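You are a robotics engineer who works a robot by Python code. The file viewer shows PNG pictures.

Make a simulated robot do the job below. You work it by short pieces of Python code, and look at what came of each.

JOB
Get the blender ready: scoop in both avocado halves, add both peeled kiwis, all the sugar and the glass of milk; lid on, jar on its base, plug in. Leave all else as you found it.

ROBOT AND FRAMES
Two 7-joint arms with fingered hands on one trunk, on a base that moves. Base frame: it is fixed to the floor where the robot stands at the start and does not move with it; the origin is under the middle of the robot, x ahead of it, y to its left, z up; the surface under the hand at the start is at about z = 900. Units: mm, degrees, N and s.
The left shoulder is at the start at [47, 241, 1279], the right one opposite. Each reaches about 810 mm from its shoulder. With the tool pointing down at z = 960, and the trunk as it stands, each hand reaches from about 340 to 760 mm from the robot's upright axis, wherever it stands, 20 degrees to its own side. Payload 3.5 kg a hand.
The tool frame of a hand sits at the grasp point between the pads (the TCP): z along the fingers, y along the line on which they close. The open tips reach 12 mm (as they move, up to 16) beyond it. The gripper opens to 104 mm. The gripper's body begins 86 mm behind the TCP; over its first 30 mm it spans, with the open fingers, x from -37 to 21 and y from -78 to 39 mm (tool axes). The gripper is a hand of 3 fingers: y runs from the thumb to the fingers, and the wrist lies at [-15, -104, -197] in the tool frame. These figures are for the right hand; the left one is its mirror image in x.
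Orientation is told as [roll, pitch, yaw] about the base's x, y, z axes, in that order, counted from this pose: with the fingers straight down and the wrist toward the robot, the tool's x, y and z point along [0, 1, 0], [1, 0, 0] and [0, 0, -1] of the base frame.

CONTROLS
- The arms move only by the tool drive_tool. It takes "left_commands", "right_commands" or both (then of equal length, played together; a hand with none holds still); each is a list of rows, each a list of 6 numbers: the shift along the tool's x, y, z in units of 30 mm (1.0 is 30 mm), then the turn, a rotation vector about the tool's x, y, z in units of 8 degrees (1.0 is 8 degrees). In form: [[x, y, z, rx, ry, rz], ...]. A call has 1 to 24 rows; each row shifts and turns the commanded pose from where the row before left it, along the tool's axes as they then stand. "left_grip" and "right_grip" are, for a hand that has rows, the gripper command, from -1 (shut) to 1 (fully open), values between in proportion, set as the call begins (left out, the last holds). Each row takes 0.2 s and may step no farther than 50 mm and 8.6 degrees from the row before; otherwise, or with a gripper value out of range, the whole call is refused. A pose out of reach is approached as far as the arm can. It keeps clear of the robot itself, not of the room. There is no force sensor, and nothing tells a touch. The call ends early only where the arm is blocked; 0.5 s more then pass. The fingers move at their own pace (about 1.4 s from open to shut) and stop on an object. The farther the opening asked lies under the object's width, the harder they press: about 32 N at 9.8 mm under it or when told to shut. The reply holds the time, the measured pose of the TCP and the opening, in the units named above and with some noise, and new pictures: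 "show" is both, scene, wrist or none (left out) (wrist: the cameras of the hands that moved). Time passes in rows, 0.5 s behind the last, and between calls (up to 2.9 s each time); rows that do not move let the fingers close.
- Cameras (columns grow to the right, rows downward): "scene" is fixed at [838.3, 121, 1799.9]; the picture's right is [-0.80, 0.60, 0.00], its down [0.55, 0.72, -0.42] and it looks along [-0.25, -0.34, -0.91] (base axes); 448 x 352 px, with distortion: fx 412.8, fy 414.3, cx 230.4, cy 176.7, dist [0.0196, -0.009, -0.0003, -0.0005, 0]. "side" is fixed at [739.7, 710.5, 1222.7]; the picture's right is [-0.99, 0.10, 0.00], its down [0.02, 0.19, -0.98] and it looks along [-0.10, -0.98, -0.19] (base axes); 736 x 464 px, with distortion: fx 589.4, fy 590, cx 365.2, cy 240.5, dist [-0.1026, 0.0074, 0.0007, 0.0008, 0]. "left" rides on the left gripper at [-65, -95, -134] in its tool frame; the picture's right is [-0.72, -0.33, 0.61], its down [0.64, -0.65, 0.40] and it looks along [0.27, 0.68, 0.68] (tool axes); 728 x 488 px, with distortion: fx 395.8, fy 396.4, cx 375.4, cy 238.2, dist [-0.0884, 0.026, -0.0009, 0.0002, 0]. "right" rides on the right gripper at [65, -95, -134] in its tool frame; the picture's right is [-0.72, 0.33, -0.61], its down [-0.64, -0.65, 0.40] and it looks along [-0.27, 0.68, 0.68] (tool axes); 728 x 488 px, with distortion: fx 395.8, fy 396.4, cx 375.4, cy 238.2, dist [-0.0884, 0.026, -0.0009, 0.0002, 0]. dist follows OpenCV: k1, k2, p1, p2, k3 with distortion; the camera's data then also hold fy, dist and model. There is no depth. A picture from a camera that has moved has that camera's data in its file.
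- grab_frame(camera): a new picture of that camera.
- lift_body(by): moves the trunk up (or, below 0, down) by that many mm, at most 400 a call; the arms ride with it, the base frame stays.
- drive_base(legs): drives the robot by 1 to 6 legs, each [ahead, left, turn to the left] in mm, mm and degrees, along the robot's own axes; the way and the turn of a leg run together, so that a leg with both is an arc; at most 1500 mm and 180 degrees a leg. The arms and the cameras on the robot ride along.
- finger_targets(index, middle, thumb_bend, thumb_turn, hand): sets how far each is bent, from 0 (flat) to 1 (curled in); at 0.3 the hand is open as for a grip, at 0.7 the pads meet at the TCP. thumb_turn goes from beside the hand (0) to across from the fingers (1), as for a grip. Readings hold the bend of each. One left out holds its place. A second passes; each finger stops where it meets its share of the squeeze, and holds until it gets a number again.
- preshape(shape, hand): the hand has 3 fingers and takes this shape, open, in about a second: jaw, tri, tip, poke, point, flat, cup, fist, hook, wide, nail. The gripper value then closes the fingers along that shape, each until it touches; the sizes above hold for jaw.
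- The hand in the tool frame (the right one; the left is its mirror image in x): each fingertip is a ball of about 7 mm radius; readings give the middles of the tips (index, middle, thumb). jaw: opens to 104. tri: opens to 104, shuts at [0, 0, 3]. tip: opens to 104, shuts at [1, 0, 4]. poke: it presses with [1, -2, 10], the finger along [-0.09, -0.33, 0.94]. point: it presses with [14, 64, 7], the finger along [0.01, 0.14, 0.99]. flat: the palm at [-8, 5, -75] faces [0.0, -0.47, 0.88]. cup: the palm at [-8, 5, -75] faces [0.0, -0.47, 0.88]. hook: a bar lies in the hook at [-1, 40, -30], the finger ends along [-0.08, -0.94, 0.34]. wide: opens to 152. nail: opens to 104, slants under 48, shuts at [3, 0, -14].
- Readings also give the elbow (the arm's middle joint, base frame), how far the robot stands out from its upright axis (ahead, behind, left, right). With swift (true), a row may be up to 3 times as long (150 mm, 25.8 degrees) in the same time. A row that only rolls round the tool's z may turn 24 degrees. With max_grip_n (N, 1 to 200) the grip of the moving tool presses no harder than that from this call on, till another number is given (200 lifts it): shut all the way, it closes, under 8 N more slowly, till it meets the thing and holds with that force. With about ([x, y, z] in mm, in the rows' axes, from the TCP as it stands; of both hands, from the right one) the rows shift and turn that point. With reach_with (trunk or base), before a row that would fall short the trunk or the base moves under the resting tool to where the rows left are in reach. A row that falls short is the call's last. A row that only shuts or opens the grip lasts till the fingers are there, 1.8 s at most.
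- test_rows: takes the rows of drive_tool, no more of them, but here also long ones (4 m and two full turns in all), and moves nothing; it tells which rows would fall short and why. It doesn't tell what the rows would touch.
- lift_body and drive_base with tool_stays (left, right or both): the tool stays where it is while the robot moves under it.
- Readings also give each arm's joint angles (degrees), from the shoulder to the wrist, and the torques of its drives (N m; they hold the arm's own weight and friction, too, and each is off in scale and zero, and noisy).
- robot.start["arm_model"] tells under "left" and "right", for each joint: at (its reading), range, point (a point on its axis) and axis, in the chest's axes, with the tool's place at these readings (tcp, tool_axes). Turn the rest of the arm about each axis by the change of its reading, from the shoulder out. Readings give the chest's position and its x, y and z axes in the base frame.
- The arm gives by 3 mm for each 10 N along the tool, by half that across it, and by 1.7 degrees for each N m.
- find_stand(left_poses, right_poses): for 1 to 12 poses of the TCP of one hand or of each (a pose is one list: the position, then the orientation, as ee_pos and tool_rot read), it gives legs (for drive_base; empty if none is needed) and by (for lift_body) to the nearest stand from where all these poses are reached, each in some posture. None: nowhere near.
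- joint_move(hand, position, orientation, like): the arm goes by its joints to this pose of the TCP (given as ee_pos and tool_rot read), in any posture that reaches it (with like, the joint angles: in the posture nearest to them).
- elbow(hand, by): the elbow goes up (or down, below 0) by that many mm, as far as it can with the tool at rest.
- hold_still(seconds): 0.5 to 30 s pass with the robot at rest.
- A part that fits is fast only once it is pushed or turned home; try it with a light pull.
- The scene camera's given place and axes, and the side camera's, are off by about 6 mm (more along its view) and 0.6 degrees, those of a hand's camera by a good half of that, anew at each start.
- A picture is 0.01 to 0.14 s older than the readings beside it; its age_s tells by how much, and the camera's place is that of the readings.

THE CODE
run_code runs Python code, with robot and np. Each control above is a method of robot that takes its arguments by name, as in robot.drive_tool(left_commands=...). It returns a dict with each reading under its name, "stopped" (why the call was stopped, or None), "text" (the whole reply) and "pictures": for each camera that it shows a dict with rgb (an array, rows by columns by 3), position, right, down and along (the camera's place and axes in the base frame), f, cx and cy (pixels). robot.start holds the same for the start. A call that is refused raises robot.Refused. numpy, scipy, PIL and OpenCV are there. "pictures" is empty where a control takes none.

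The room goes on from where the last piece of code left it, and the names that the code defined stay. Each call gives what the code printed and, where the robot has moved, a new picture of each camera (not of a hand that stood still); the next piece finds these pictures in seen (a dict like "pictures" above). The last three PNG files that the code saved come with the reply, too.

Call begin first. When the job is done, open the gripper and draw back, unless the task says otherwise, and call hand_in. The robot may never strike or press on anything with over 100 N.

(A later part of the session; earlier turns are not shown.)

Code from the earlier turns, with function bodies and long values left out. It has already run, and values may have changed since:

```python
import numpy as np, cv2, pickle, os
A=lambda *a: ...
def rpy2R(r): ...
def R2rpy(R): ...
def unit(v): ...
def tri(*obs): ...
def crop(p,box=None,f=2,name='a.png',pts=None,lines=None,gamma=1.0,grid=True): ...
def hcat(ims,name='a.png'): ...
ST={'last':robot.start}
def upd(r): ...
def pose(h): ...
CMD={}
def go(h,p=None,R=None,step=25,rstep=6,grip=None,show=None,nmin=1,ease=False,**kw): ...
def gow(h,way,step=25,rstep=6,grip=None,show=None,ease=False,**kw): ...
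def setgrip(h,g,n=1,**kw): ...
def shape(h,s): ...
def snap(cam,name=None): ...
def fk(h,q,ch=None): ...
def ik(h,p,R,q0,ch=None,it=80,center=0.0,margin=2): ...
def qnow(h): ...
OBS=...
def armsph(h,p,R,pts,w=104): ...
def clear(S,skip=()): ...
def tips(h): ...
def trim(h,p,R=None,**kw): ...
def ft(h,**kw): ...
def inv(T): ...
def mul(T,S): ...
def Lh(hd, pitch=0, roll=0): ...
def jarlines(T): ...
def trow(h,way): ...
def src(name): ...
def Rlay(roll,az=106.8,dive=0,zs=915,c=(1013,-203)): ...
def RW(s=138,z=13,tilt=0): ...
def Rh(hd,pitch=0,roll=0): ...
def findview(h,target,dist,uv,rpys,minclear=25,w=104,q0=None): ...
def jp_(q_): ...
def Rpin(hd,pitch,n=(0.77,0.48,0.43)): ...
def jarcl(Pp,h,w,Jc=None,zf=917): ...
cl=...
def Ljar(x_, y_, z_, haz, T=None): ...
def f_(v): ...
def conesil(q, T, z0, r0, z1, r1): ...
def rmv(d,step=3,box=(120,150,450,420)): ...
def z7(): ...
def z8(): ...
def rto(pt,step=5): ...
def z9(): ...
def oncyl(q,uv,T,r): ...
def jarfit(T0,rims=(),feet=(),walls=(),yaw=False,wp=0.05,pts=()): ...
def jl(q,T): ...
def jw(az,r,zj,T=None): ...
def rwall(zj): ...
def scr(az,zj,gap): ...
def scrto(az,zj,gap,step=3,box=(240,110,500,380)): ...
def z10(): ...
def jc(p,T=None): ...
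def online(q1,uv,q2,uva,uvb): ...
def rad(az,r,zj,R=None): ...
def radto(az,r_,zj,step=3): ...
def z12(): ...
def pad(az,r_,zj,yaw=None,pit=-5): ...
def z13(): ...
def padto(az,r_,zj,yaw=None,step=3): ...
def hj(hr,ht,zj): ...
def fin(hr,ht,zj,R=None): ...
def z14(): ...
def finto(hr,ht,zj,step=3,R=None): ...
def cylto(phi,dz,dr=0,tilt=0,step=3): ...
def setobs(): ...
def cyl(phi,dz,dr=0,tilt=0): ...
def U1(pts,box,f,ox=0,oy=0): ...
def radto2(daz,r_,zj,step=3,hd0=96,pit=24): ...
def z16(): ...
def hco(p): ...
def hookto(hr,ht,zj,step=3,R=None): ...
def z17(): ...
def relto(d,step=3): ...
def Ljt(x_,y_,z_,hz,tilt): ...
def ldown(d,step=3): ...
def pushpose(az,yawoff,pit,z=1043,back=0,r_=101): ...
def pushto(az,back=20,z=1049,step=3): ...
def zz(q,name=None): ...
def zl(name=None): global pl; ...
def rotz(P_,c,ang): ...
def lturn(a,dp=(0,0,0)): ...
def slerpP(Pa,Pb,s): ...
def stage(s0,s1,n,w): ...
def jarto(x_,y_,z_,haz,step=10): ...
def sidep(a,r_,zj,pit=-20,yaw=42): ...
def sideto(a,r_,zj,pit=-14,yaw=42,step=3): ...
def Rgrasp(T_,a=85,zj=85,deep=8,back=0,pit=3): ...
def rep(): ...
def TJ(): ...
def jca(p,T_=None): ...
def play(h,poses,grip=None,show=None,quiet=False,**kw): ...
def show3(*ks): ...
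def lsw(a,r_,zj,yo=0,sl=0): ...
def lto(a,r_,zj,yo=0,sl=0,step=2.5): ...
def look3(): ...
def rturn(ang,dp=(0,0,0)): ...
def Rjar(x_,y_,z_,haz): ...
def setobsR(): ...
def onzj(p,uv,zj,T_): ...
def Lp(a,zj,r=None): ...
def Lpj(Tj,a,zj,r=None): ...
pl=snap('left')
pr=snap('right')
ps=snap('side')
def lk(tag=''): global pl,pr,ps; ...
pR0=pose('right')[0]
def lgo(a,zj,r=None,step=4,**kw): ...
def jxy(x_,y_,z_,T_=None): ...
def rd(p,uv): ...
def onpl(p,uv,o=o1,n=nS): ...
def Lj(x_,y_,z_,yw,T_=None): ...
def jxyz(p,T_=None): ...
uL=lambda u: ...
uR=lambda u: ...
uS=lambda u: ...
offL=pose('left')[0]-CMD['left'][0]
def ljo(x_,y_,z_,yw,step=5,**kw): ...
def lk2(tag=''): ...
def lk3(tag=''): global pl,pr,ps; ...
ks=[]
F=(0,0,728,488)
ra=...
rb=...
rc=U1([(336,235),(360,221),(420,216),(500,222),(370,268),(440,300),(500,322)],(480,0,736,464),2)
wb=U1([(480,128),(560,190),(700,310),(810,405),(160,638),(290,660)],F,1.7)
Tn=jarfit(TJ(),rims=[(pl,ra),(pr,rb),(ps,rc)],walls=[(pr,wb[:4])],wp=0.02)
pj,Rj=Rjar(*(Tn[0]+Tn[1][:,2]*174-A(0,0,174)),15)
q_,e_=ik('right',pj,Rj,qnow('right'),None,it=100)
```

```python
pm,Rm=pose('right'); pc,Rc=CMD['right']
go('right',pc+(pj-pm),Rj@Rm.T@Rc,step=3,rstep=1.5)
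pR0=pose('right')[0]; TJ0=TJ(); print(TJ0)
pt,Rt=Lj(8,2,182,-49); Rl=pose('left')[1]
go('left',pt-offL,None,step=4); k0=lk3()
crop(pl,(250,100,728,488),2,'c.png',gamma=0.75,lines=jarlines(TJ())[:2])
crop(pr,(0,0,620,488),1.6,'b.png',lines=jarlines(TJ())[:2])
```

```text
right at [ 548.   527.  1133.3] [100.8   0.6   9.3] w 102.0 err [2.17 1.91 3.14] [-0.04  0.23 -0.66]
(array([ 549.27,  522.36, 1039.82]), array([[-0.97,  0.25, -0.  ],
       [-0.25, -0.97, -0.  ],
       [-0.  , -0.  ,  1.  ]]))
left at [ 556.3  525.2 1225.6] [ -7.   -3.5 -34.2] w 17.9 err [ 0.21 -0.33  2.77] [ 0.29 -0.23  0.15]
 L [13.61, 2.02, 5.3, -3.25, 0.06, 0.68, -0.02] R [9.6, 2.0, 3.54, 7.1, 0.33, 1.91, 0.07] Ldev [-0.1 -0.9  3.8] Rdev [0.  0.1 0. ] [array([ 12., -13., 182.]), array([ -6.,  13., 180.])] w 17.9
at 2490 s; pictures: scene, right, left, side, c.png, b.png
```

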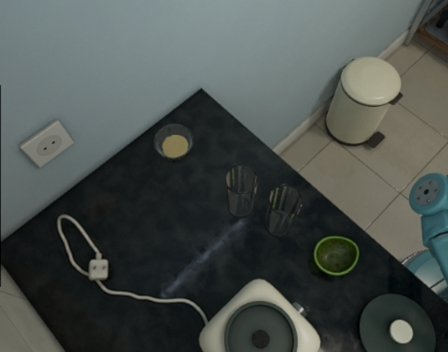

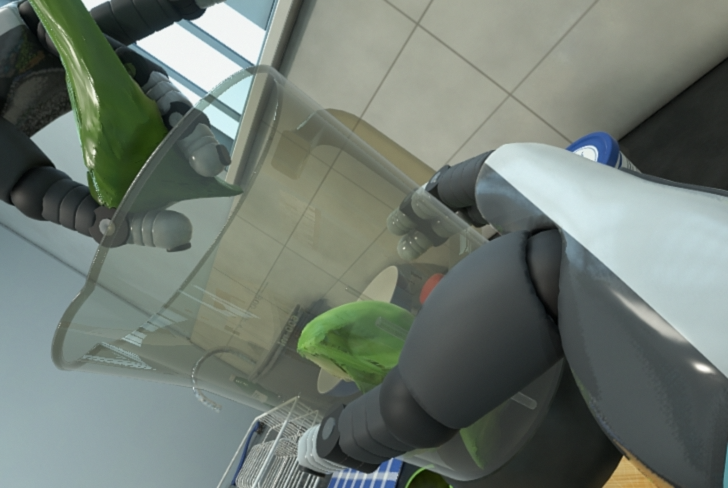

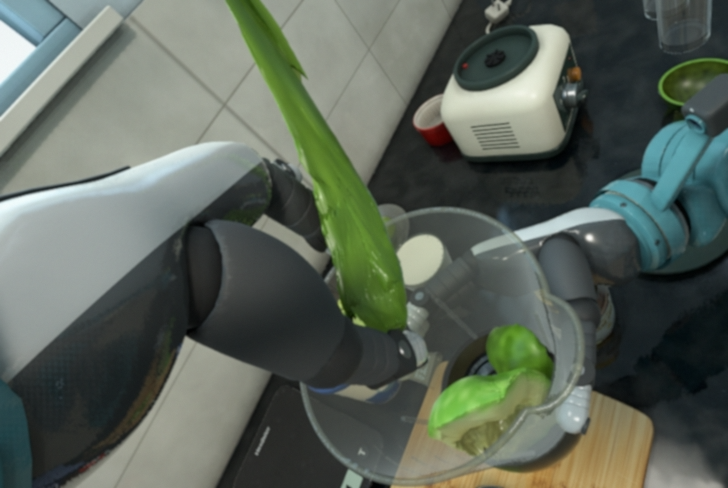

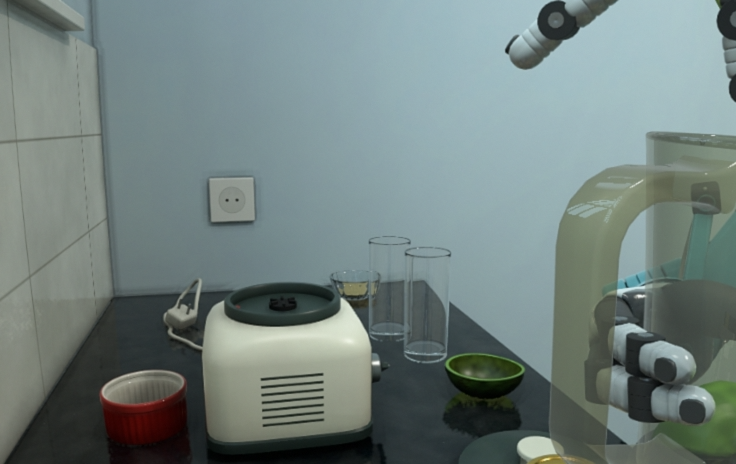

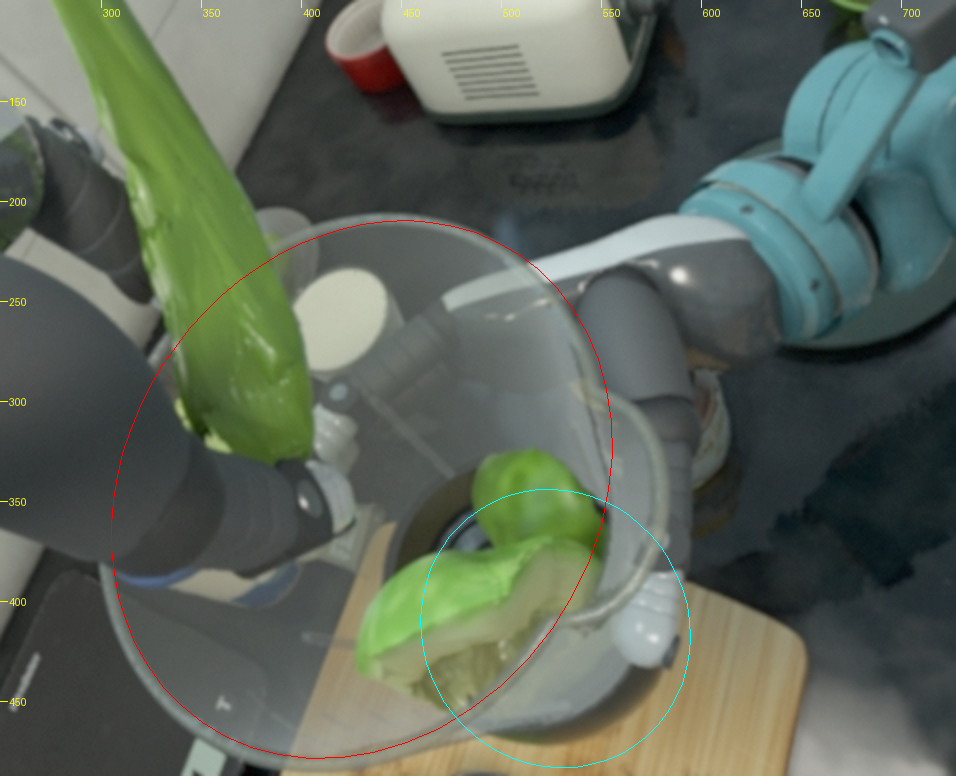

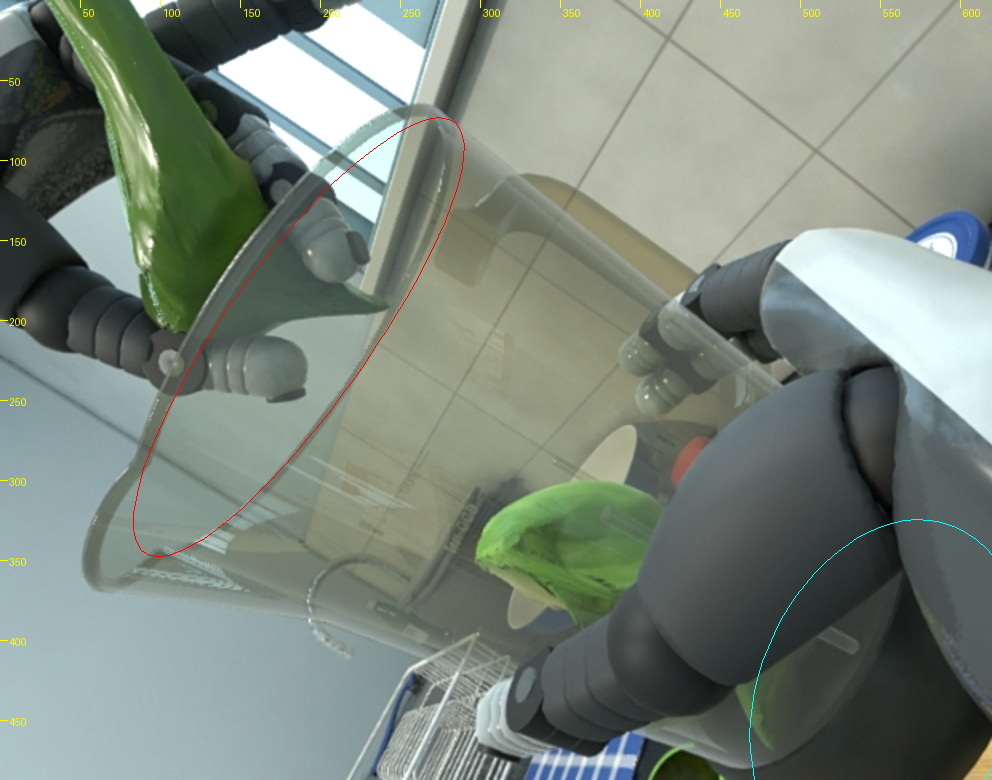

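```python
go('left',CMD['left'][0]+A(2,-2,-16),None,step=4)
ft('left',index=0.58,thumb_bend=0.45)
upd(robot.hold_still(seconds=0.7))
k0=lk3()
crop(pl,(150,0,728,488),2,'c.png',gamma=0.75)
crop(pr,(0,0,620,488),1.9,'b.png')
```

```text
left at [ 559.2  522.3 1208.3] [ -7.1  -3.5 -34.1] w 17.9 err [ 1.11 -1.23  1.47] [ 0.2  -0.17  0.24]
 L [13.55, 1.76, 5.25, -3.41, 0.04, 0.62, -0.06] R [9.49, 2.28, 3.69, 7.1, 0.4, 1.99, 0.11] Ldev [ 0.8 -0.9 -0.2] Rdev [ 0.   0.1 -0.1] [array([ 21., -24., 164.]), array([-17.,  27., 159.])] w 49.2
at 2493 s; pictures: scene, left, side, c.png, b.png
```

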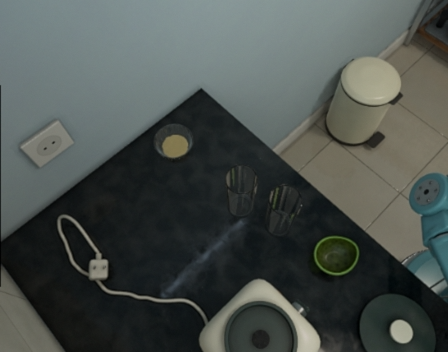

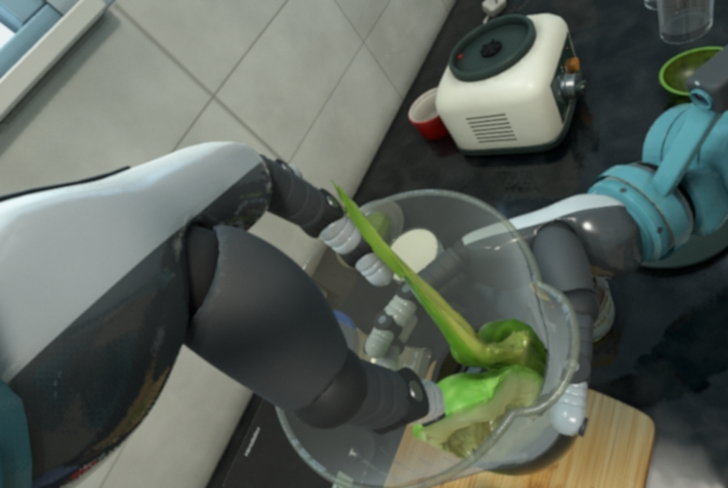

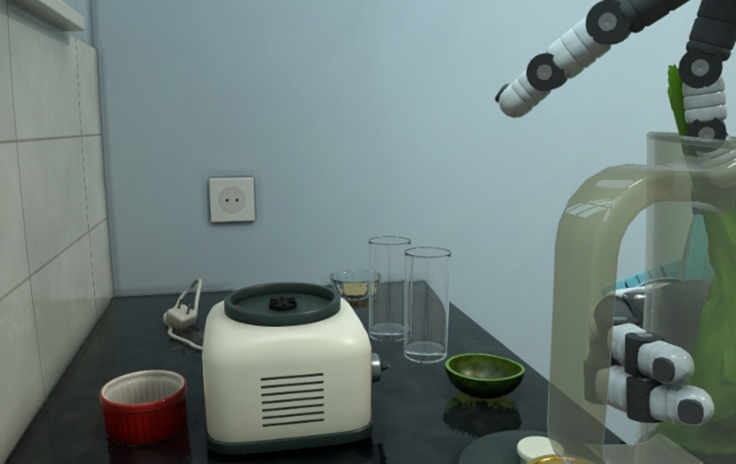

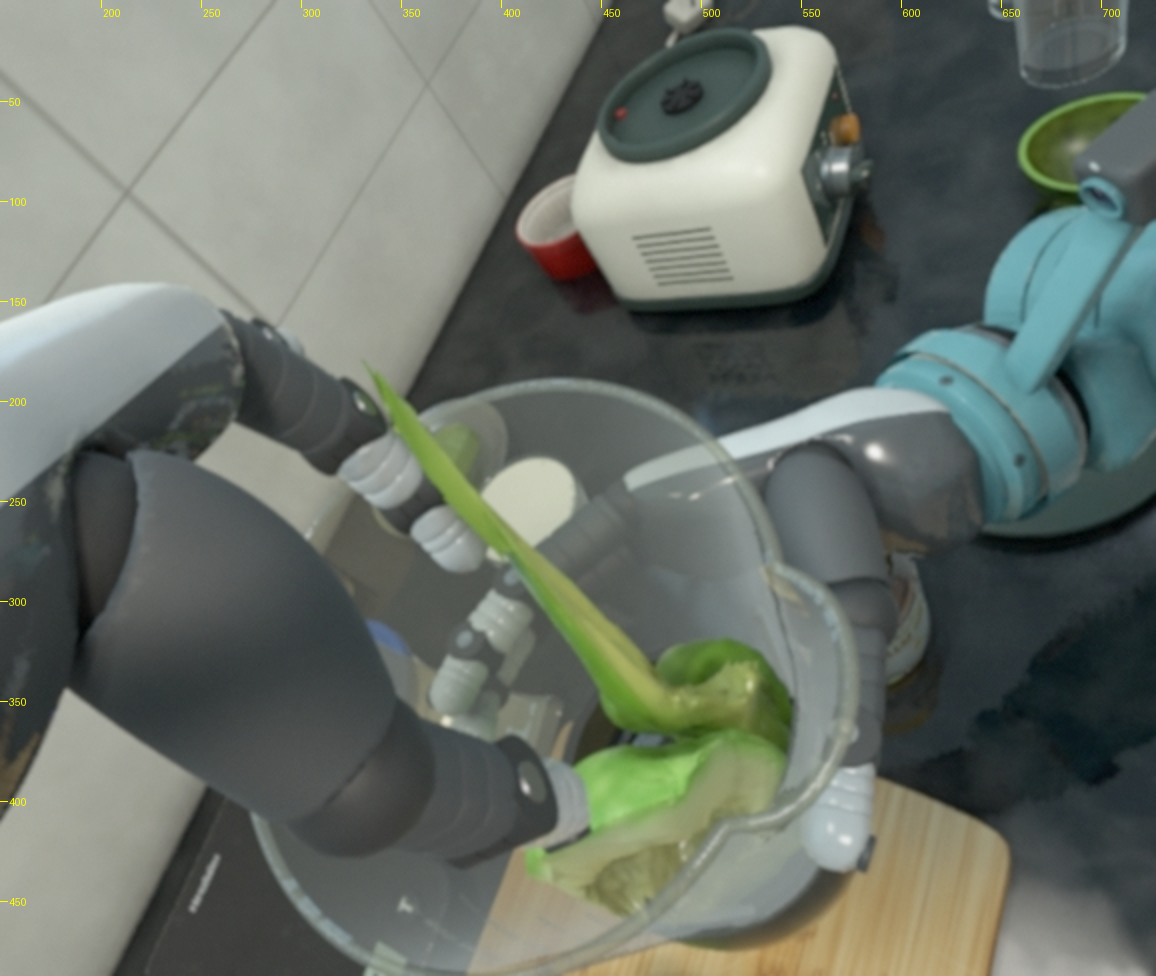

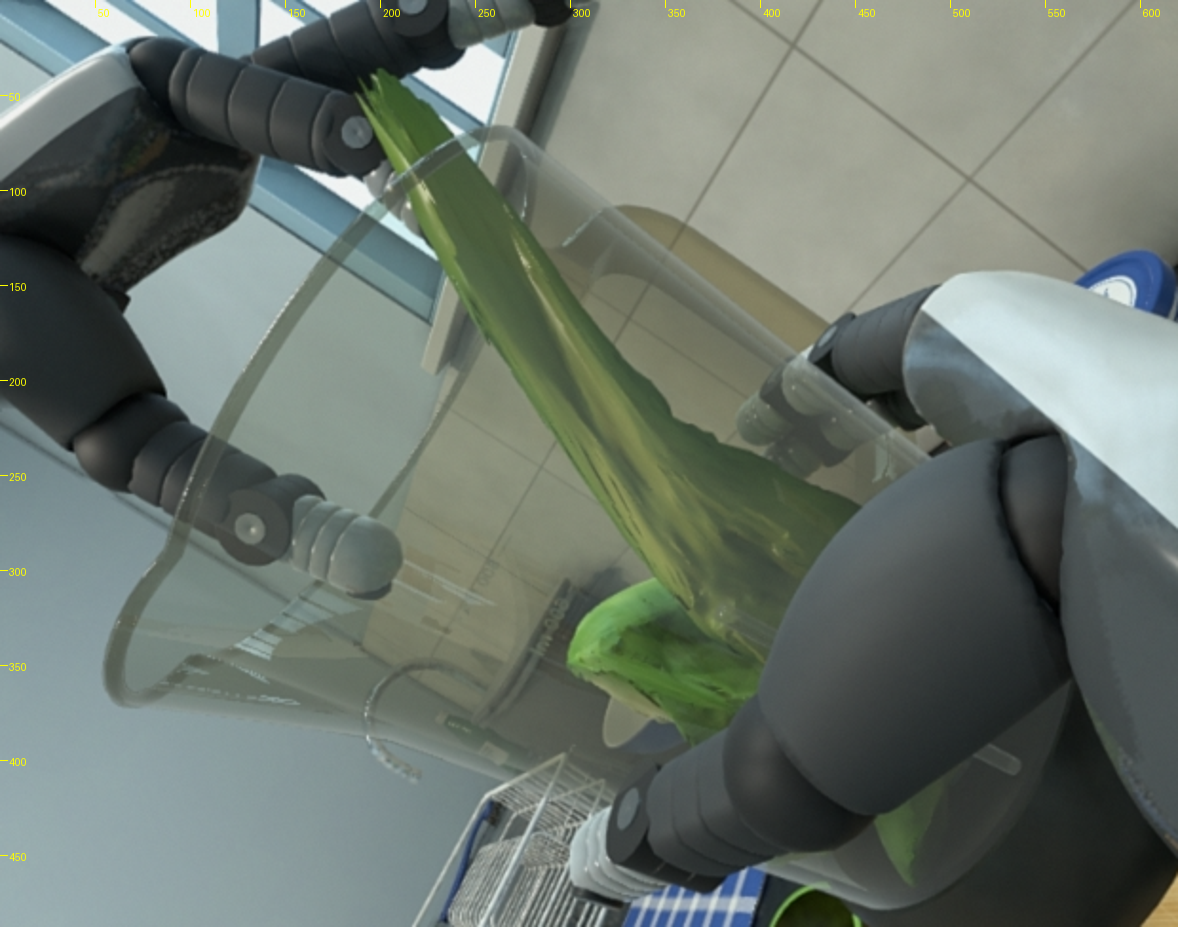

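```python
ft('left',index=0.62,thumb_bend=0.55)
go('left',CMD['left'][0]+A(-8,14,12),None,step=5,quiet=True)
go('left',CMD['left'][0]+A(-10,25,85),None,step=10)
shape('left','jaw'); setgrip('left',60/52-1,1)
k0=lk3()
crop(pl,None,1.8,'c.png',gamma=0.75,lines=jarlines(TJ())[:2])
crop(pr,(0,0,620,488),1.9,'b.png')
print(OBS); src('armsph'); src('clear'); src('Rgrasp'); src('Ljar')
```

```text
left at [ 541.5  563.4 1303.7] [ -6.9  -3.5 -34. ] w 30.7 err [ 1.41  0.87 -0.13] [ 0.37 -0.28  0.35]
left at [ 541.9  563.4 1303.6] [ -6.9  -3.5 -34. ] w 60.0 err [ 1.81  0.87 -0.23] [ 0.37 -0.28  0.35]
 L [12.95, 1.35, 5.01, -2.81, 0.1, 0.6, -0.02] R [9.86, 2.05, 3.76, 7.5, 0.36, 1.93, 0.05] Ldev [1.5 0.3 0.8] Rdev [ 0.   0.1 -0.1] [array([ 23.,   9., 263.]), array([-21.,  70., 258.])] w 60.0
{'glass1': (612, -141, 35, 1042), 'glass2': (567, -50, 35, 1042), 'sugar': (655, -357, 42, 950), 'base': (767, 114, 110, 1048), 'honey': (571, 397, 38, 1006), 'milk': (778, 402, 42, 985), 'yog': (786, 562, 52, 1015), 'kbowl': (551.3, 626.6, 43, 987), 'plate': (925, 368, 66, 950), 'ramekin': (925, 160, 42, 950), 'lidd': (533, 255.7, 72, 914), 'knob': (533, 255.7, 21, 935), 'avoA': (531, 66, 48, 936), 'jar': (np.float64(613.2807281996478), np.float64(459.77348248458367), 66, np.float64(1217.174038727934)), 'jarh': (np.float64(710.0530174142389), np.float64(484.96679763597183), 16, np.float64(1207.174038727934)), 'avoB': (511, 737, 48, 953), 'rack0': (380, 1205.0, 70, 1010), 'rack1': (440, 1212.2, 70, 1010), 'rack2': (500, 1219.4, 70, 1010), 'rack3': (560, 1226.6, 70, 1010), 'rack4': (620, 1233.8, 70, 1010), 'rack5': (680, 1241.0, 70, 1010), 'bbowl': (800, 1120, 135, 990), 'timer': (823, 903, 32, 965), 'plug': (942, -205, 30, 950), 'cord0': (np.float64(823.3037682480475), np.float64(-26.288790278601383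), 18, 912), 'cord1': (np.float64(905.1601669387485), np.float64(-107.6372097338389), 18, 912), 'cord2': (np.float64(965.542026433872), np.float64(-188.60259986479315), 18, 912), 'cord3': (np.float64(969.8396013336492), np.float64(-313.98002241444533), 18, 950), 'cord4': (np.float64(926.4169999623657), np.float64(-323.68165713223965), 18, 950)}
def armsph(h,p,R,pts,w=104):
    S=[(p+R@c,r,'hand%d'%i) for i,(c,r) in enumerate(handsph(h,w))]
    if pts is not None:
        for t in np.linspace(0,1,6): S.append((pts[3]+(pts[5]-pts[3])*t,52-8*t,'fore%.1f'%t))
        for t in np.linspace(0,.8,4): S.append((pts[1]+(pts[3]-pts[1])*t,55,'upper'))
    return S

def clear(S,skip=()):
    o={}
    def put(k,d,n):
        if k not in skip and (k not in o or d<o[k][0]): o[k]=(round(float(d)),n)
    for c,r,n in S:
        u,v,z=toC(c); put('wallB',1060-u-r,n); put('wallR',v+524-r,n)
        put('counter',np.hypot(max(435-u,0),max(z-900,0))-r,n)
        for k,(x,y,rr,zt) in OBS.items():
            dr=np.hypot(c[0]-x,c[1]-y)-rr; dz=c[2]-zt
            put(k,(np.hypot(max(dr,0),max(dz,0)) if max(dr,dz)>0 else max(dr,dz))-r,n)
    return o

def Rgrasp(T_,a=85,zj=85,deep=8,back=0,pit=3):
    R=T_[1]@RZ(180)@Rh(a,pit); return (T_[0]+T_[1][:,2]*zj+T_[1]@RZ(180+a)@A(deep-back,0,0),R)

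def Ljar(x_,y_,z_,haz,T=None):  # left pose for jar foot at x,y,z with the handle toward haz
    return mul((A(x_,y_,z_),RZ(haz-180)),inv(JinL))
at 2500 s; pictures: scene, left, side, c.png, b.png
```

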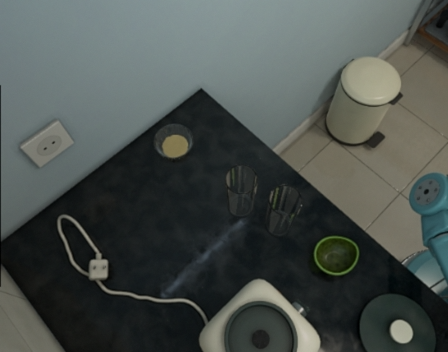

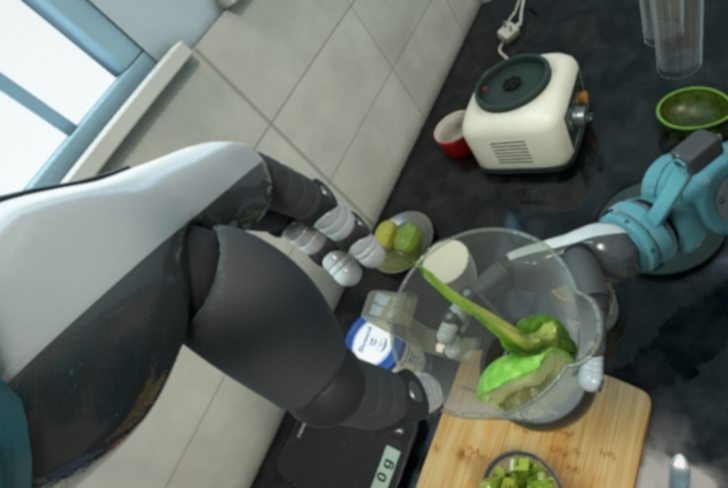

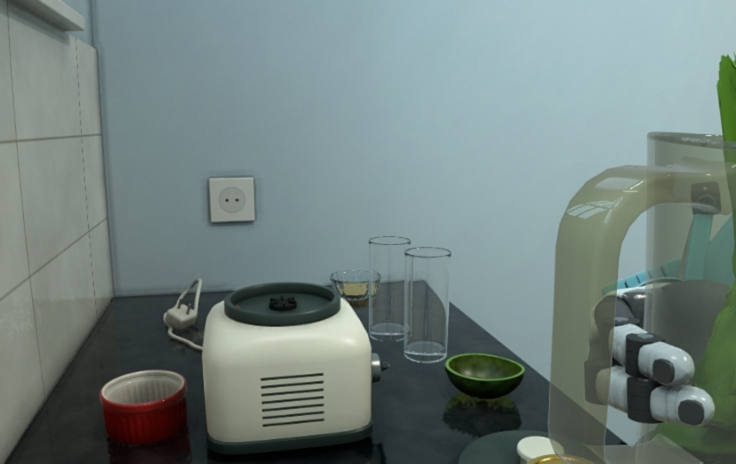

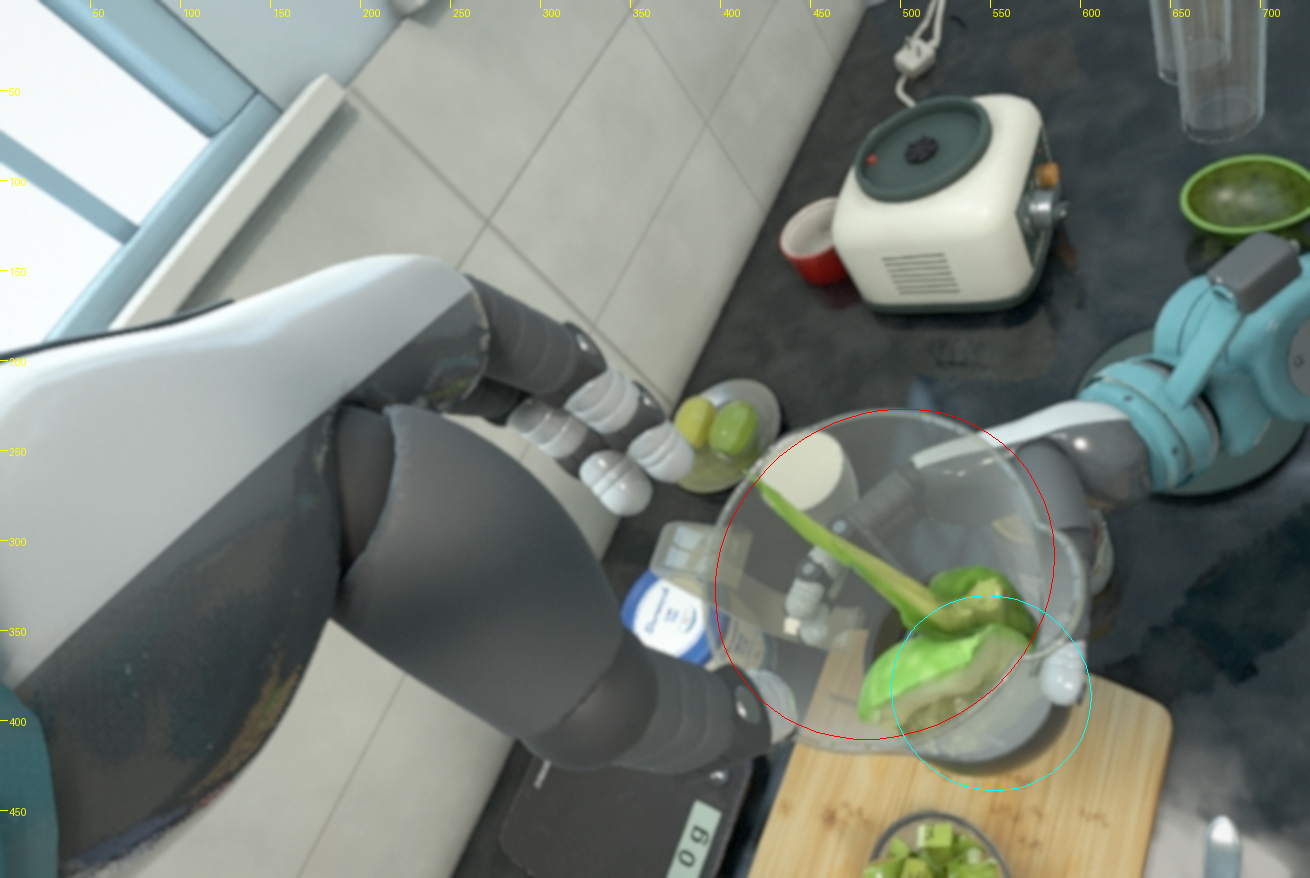

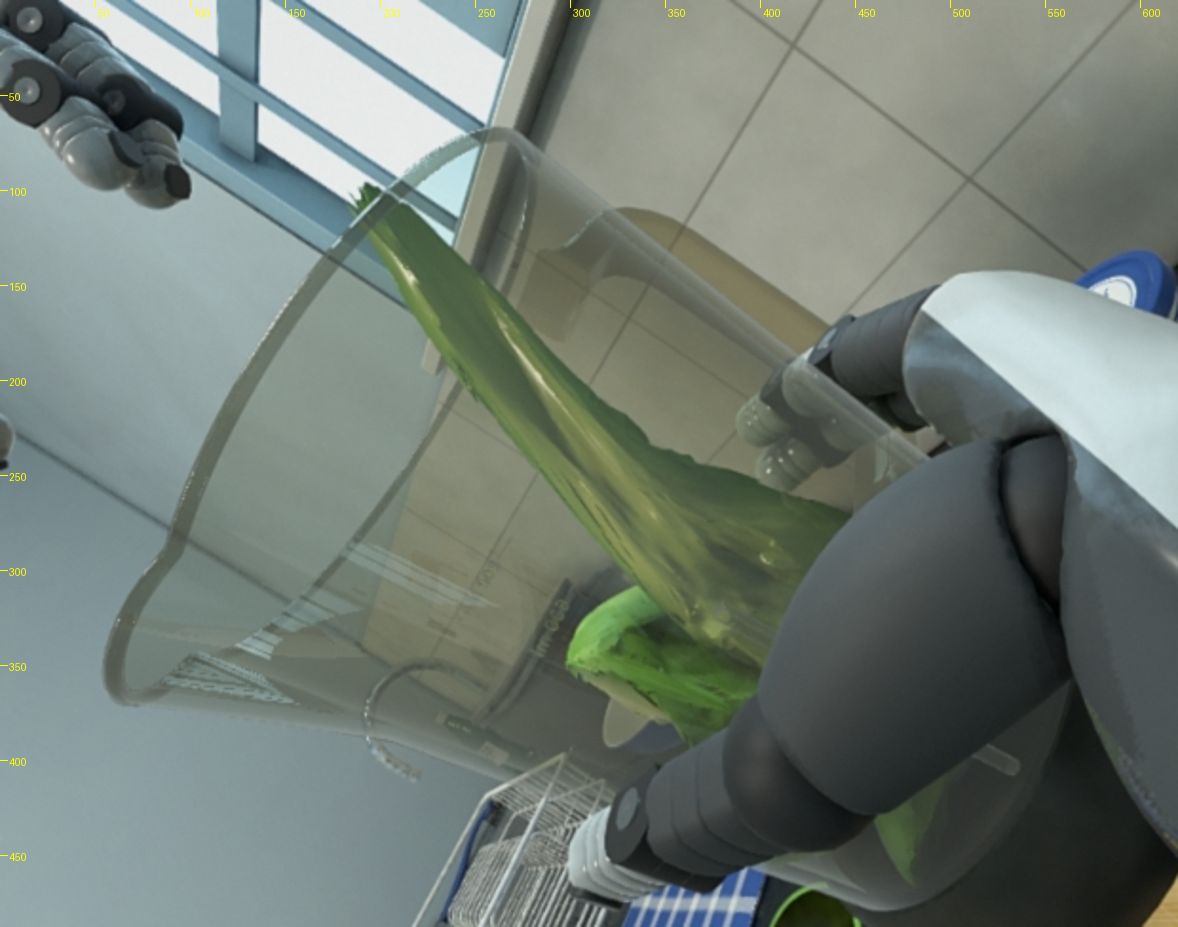

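```python
ra=U1([(900,410),(820,425),(760,470),(715,545),(705,620),(735,700),(800,745),(880,752),(960,420),(1010,460),(1035,510)],F,1.8)
fa=U1([(900,757),(960,773),(1020,762),(1060,725)],F,1.8)
rb=U1([(490,127),(440,148),(370,205),(300,295),(230,400),(180,510),(535,165),(515,255),(470,360),(400,480),(320,580),(250,650)],F,1.9)
wb=U1([(540,145),(640,220),(780,335),(920,455)],F,1.9)
Tn=jarfit(TJ(),rims=[(pl,ra),(pr,rb)],feet=[(pl,fa)],walls=[(pr,wb)],wp=0.02); print(Tn)
TJ0=Tn; JinR=mul(inv(pose('right')),Tn)
tip,res=tri((pl,A(757,480)/1.8),(pr,A(365,190)/1.9)); print('tip',jxyz(tip),res)
o1,d1=rd(pl,A(757,480)/1.8); _,d2=rd(pl,A(910,600)/1.8); nS=unit(np.cross(d1,d2)); print('normal in jar',(Tn[1].T@nS*A(-1,-1,1)).round(2))
for uv in [(440,340),(490,290),(600,520),(650,440),(700,630),(830,515)]:
    print(uv,jxyz(onpl(pr,A(uv)/1.9,o1,nS)))
pt,res=tri((pl,A(868,715)/1.8),(pr,A(570,660)/1.9)); print('B tip',jxyz(pt),res)
hcat([crop(pr,(30,30,600,488),1.7,None,lines=jarlines(Tn)),crop(pl,(350,200,630,450),3.1,None,gamma=0.75,lines=jarlines(Tn))],'a.png')
```

```text
[ 3.9  1.1  2.9 -2.5 -2.6] rms 2.85
(array([ 557.99,  518.31, 1042.89]), array([[-0.97,  0.25, -0.04],
       [-0.25, -0.97,  0.05],
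       [-0.03,  0.05,  1.  ]]))
tip [ 31. -20. 201.] [2.4, 2.4]
normal in jar [ 0.51  0.86 -0.05]
(440, 340) [ 14. -10. 170.]
(490, 290) [ 27. -18. 167.]
(600, 520) [ -3.  -3. 120.]
(650, 440) [ 15. -14. 119.]
(700, 630) [-12.   1.  90.]
(830, 515) [ 19. -19.  75.]
B tip [  2.  47. 110.] [7.7, 7.7]
at 2500 s; pictures: a.png
```

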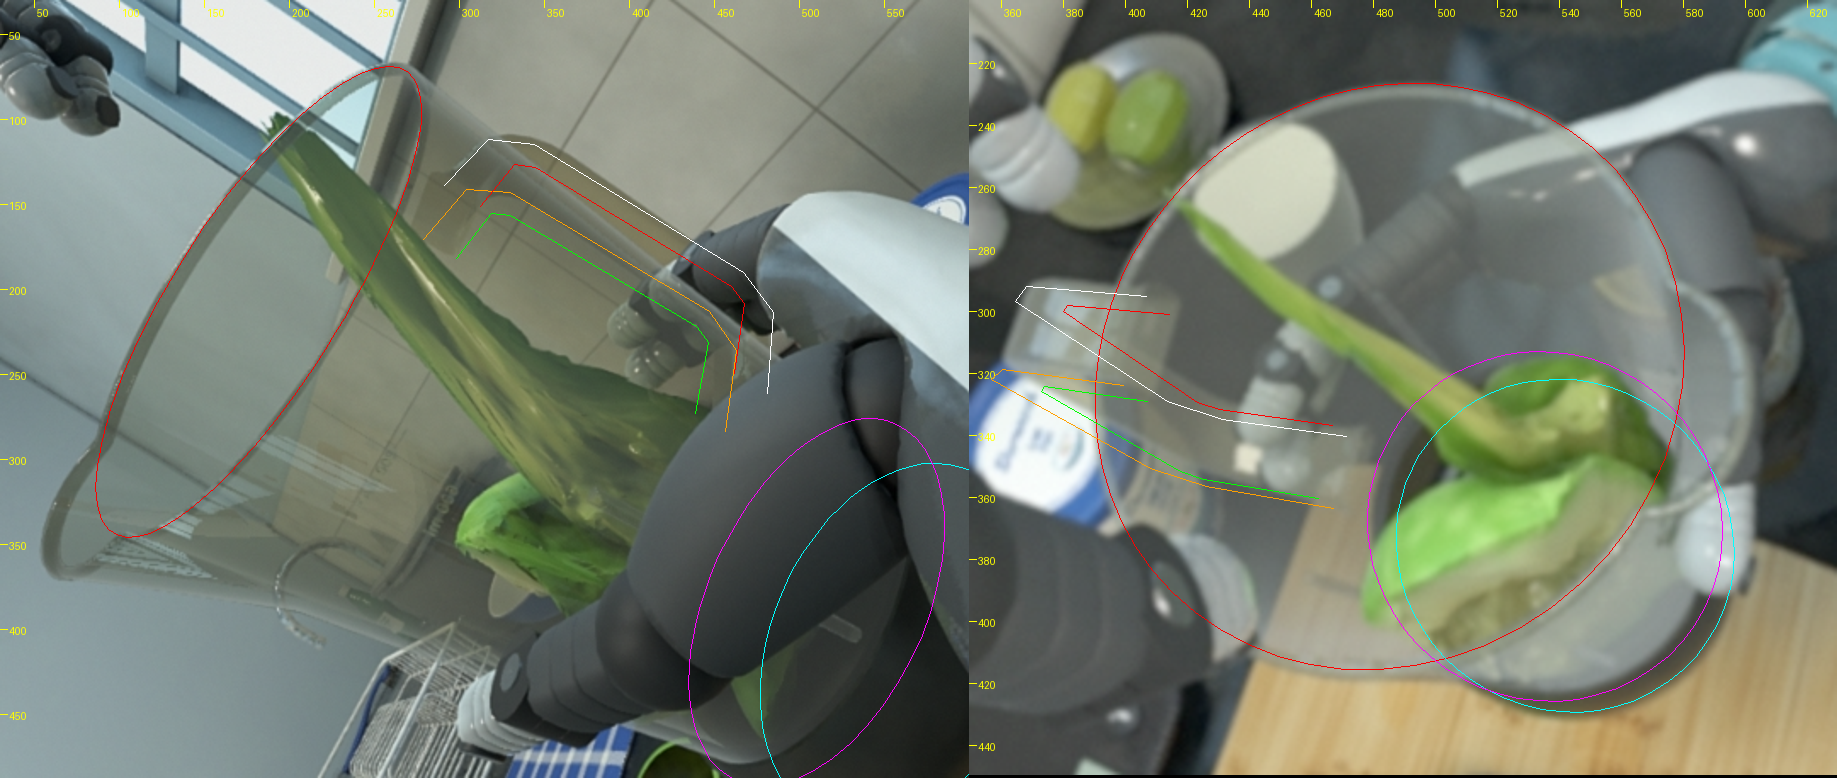

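```python
pl_prev=pl
Rv=rpy2R(A(0,0,-104))
pT=jxy(24,-16,180,TJ0); print(pT)
way=[(pT+A(-15,20,75),Rv),(pT+A(0,0,42),Rv)]
t_=trow('left',way+[(jxy(5,-8,125,TJ0),Rv)]); print(t_[:250])
assert 'every row' in t_
gow('left',way,step=12,rstep=7,grip=40/52-1); trim('left',*way[-1])
offL=pose('left')[0]-CMD['left'][0]
k0=lk3()
cl=[jxy(31,-20,201,TJ0),jxy(20.5,-14,168,TJ0),jxy(6,-8,120,TJ0)]
crop(pl,(250,100,650,450),3,'c.png',gamma=0.75,lines=jarlines(TJ0)[:1],pts=cl)
crop(pr,(0,0,480,400),2.4,'b.png',pts=cl+list(tips('left')))
```

```text
[ 577.68  517.11 1224.12]
left hand would fall short: row 1, 2, 3 (row 1: the arm is stretched; short by 10.0 mm and 19.0 degrees; another posture of the arm reaches the last pose; with reach_with the robot looks for a place from which the rows are in reach)
left fingertips a
Traceback (most recent call last):
  File "code661", line 6, in <module>
    assert 'every row' in t_
           ^^^^^^^^^^^^^^^^^
AssertionError
at 2500 s; pictures: scene, side
```

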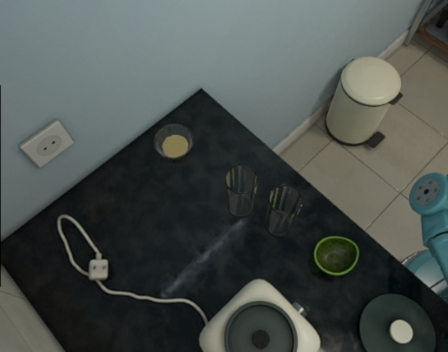

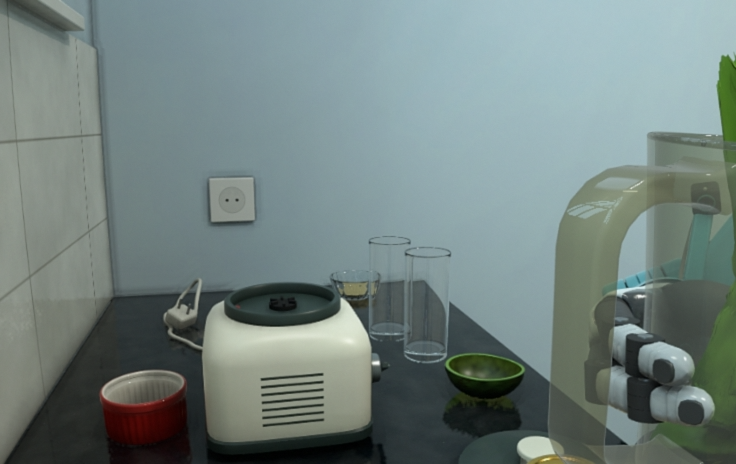

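```python
for nm,Rv in [('-104 p80',Lh(-14,80,180)),('-104 p72',Lh(-14,72,180)),('-90 p80',Lh(0,80,180)),('-90 p90',Lh(0,90,180)),('76',rpy2R(A(0,0,76))),('60',rpy2R(A(0,0,60)))]:
    way=[(pT+A(-15,20,62),Rv),(pT+A(0,0,42),Rv),(jxy(5,-8,125,TJ0),Rv)]
    q_,e_=ik('left',pT,Rv,qnow('left'),None,it=200)
    print(nm,np.round(q_),round(e_,1),trow('left',way)[:150].split('\n')[0])
```

```text
-104 p80 [113. -11. -87.  30. 135. -89. -81.] 0.2 left hand would fall short: row 2 (row 2: the arm is stretched; short by 19.0 mm and 0.0 degrees; another posture of the arm reaches the last pose; wi
-104 p72 [113.  -1. -86.  51. 132. -76. -77.] 0.0 every row is in reach
-90 p80 [115.  -2. -90.  49. 132. -74. -61.] 0.0 every row is in reach
-90 p90 [114. -19. -91.  13. 137. -94. -70.] 1.0 left hand would fall short: row 1, 2 (row 1: the arm is stretched; short by 3.0 mm and 3.0 degrees; another posture of the arm reaches the last pose; 
76 [ 120.  -21.  -89.   48.   79. -113.  117.] 27.8 left hand would fall short: row 1, 2, 3 (row 1: joint 2, 6 at its end (1 is at the shoulder); short by 4.0 mm and 9.0 degrees; no clear posture reache
60 [ 118.  -21.  -85.   47.   72. -111.  103.] 18.1 left hand would fall short: row 2 (row 2: joint 2 at its end (1 is at the shoulder); short by 28.0 mm and 0.0 degrees; another posture of the arm reac
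at 2500 s; pictures: scene, side
```

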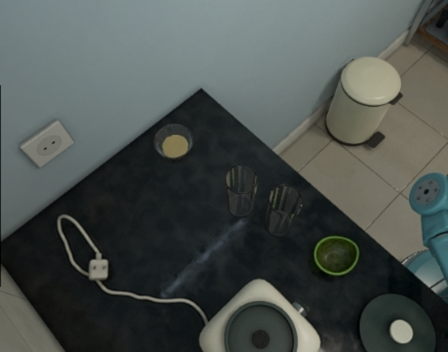

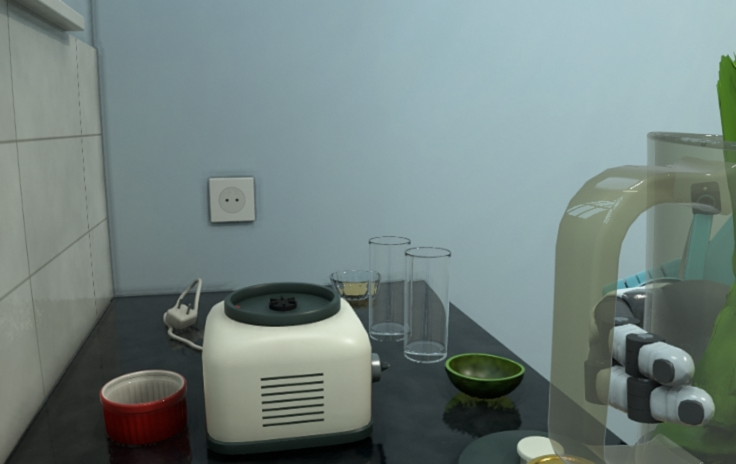

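```python
Rv=Lh(-6,76,180)
way=[(pT+A(-15,20,66),Rv),(pT+A(0,0,42),Rv)]
t_=trow('left',way+[(jxy(5,-8,125,TJ0),Rv)]); print(t_[:100])
assert 'every row' in t_
gow('left',way,step=12,rstep=7,grip=40/52-1); trim('left',*way[-1])
offL=pose('left')[0]-CMD['left'][0]
k0=lk3()
cl=[jxy(31,-20,201,TJ0),jxy(20.5,-14,168,TJ0),jxy(6,-8,120,TJ0)]
crop(pl,(250,100,650,450),3,'c.png',gamma=0.75,lines=jarlines(TJ0)[:1],pts=cl)
crop(pr,(0,0,480,400),2.4,'b.png',pts=cl+list(tips('left')))
```

```text
every row is in reach
left fingertips at the last pose, as now bent (base frame): [[552.0, 482.0, 11
left at [ 578.9  516.2 1264.7] [ 14.2   0.  -95.9] w 39.5 err [ 1.22 -0.91 -1.42] [-0.02 -0.2   0.1 ]
left at [ 577.6  518.4 1267.4] [ 14.2   0.  -95.9] w 39.5 err [ 1.14  0.37 -0.13] [-0.04 -0.4   0.2 ]
 L [15.12, 2.51, 4.45, -0.66, 0.43, 0.37, 0.0] R [9.29, 2.57, 3.79, 6.92, 0.37, 1.99, 0.08] Ldev [0. 0. 0.] Rdev [-0.1  0.2 -0.1] [array([ 11., -40., 218.]), array([ 36.,   9., 222.])] w 39.5
at 2504 s; pictures: scene, left, side, c.png, b.png
```

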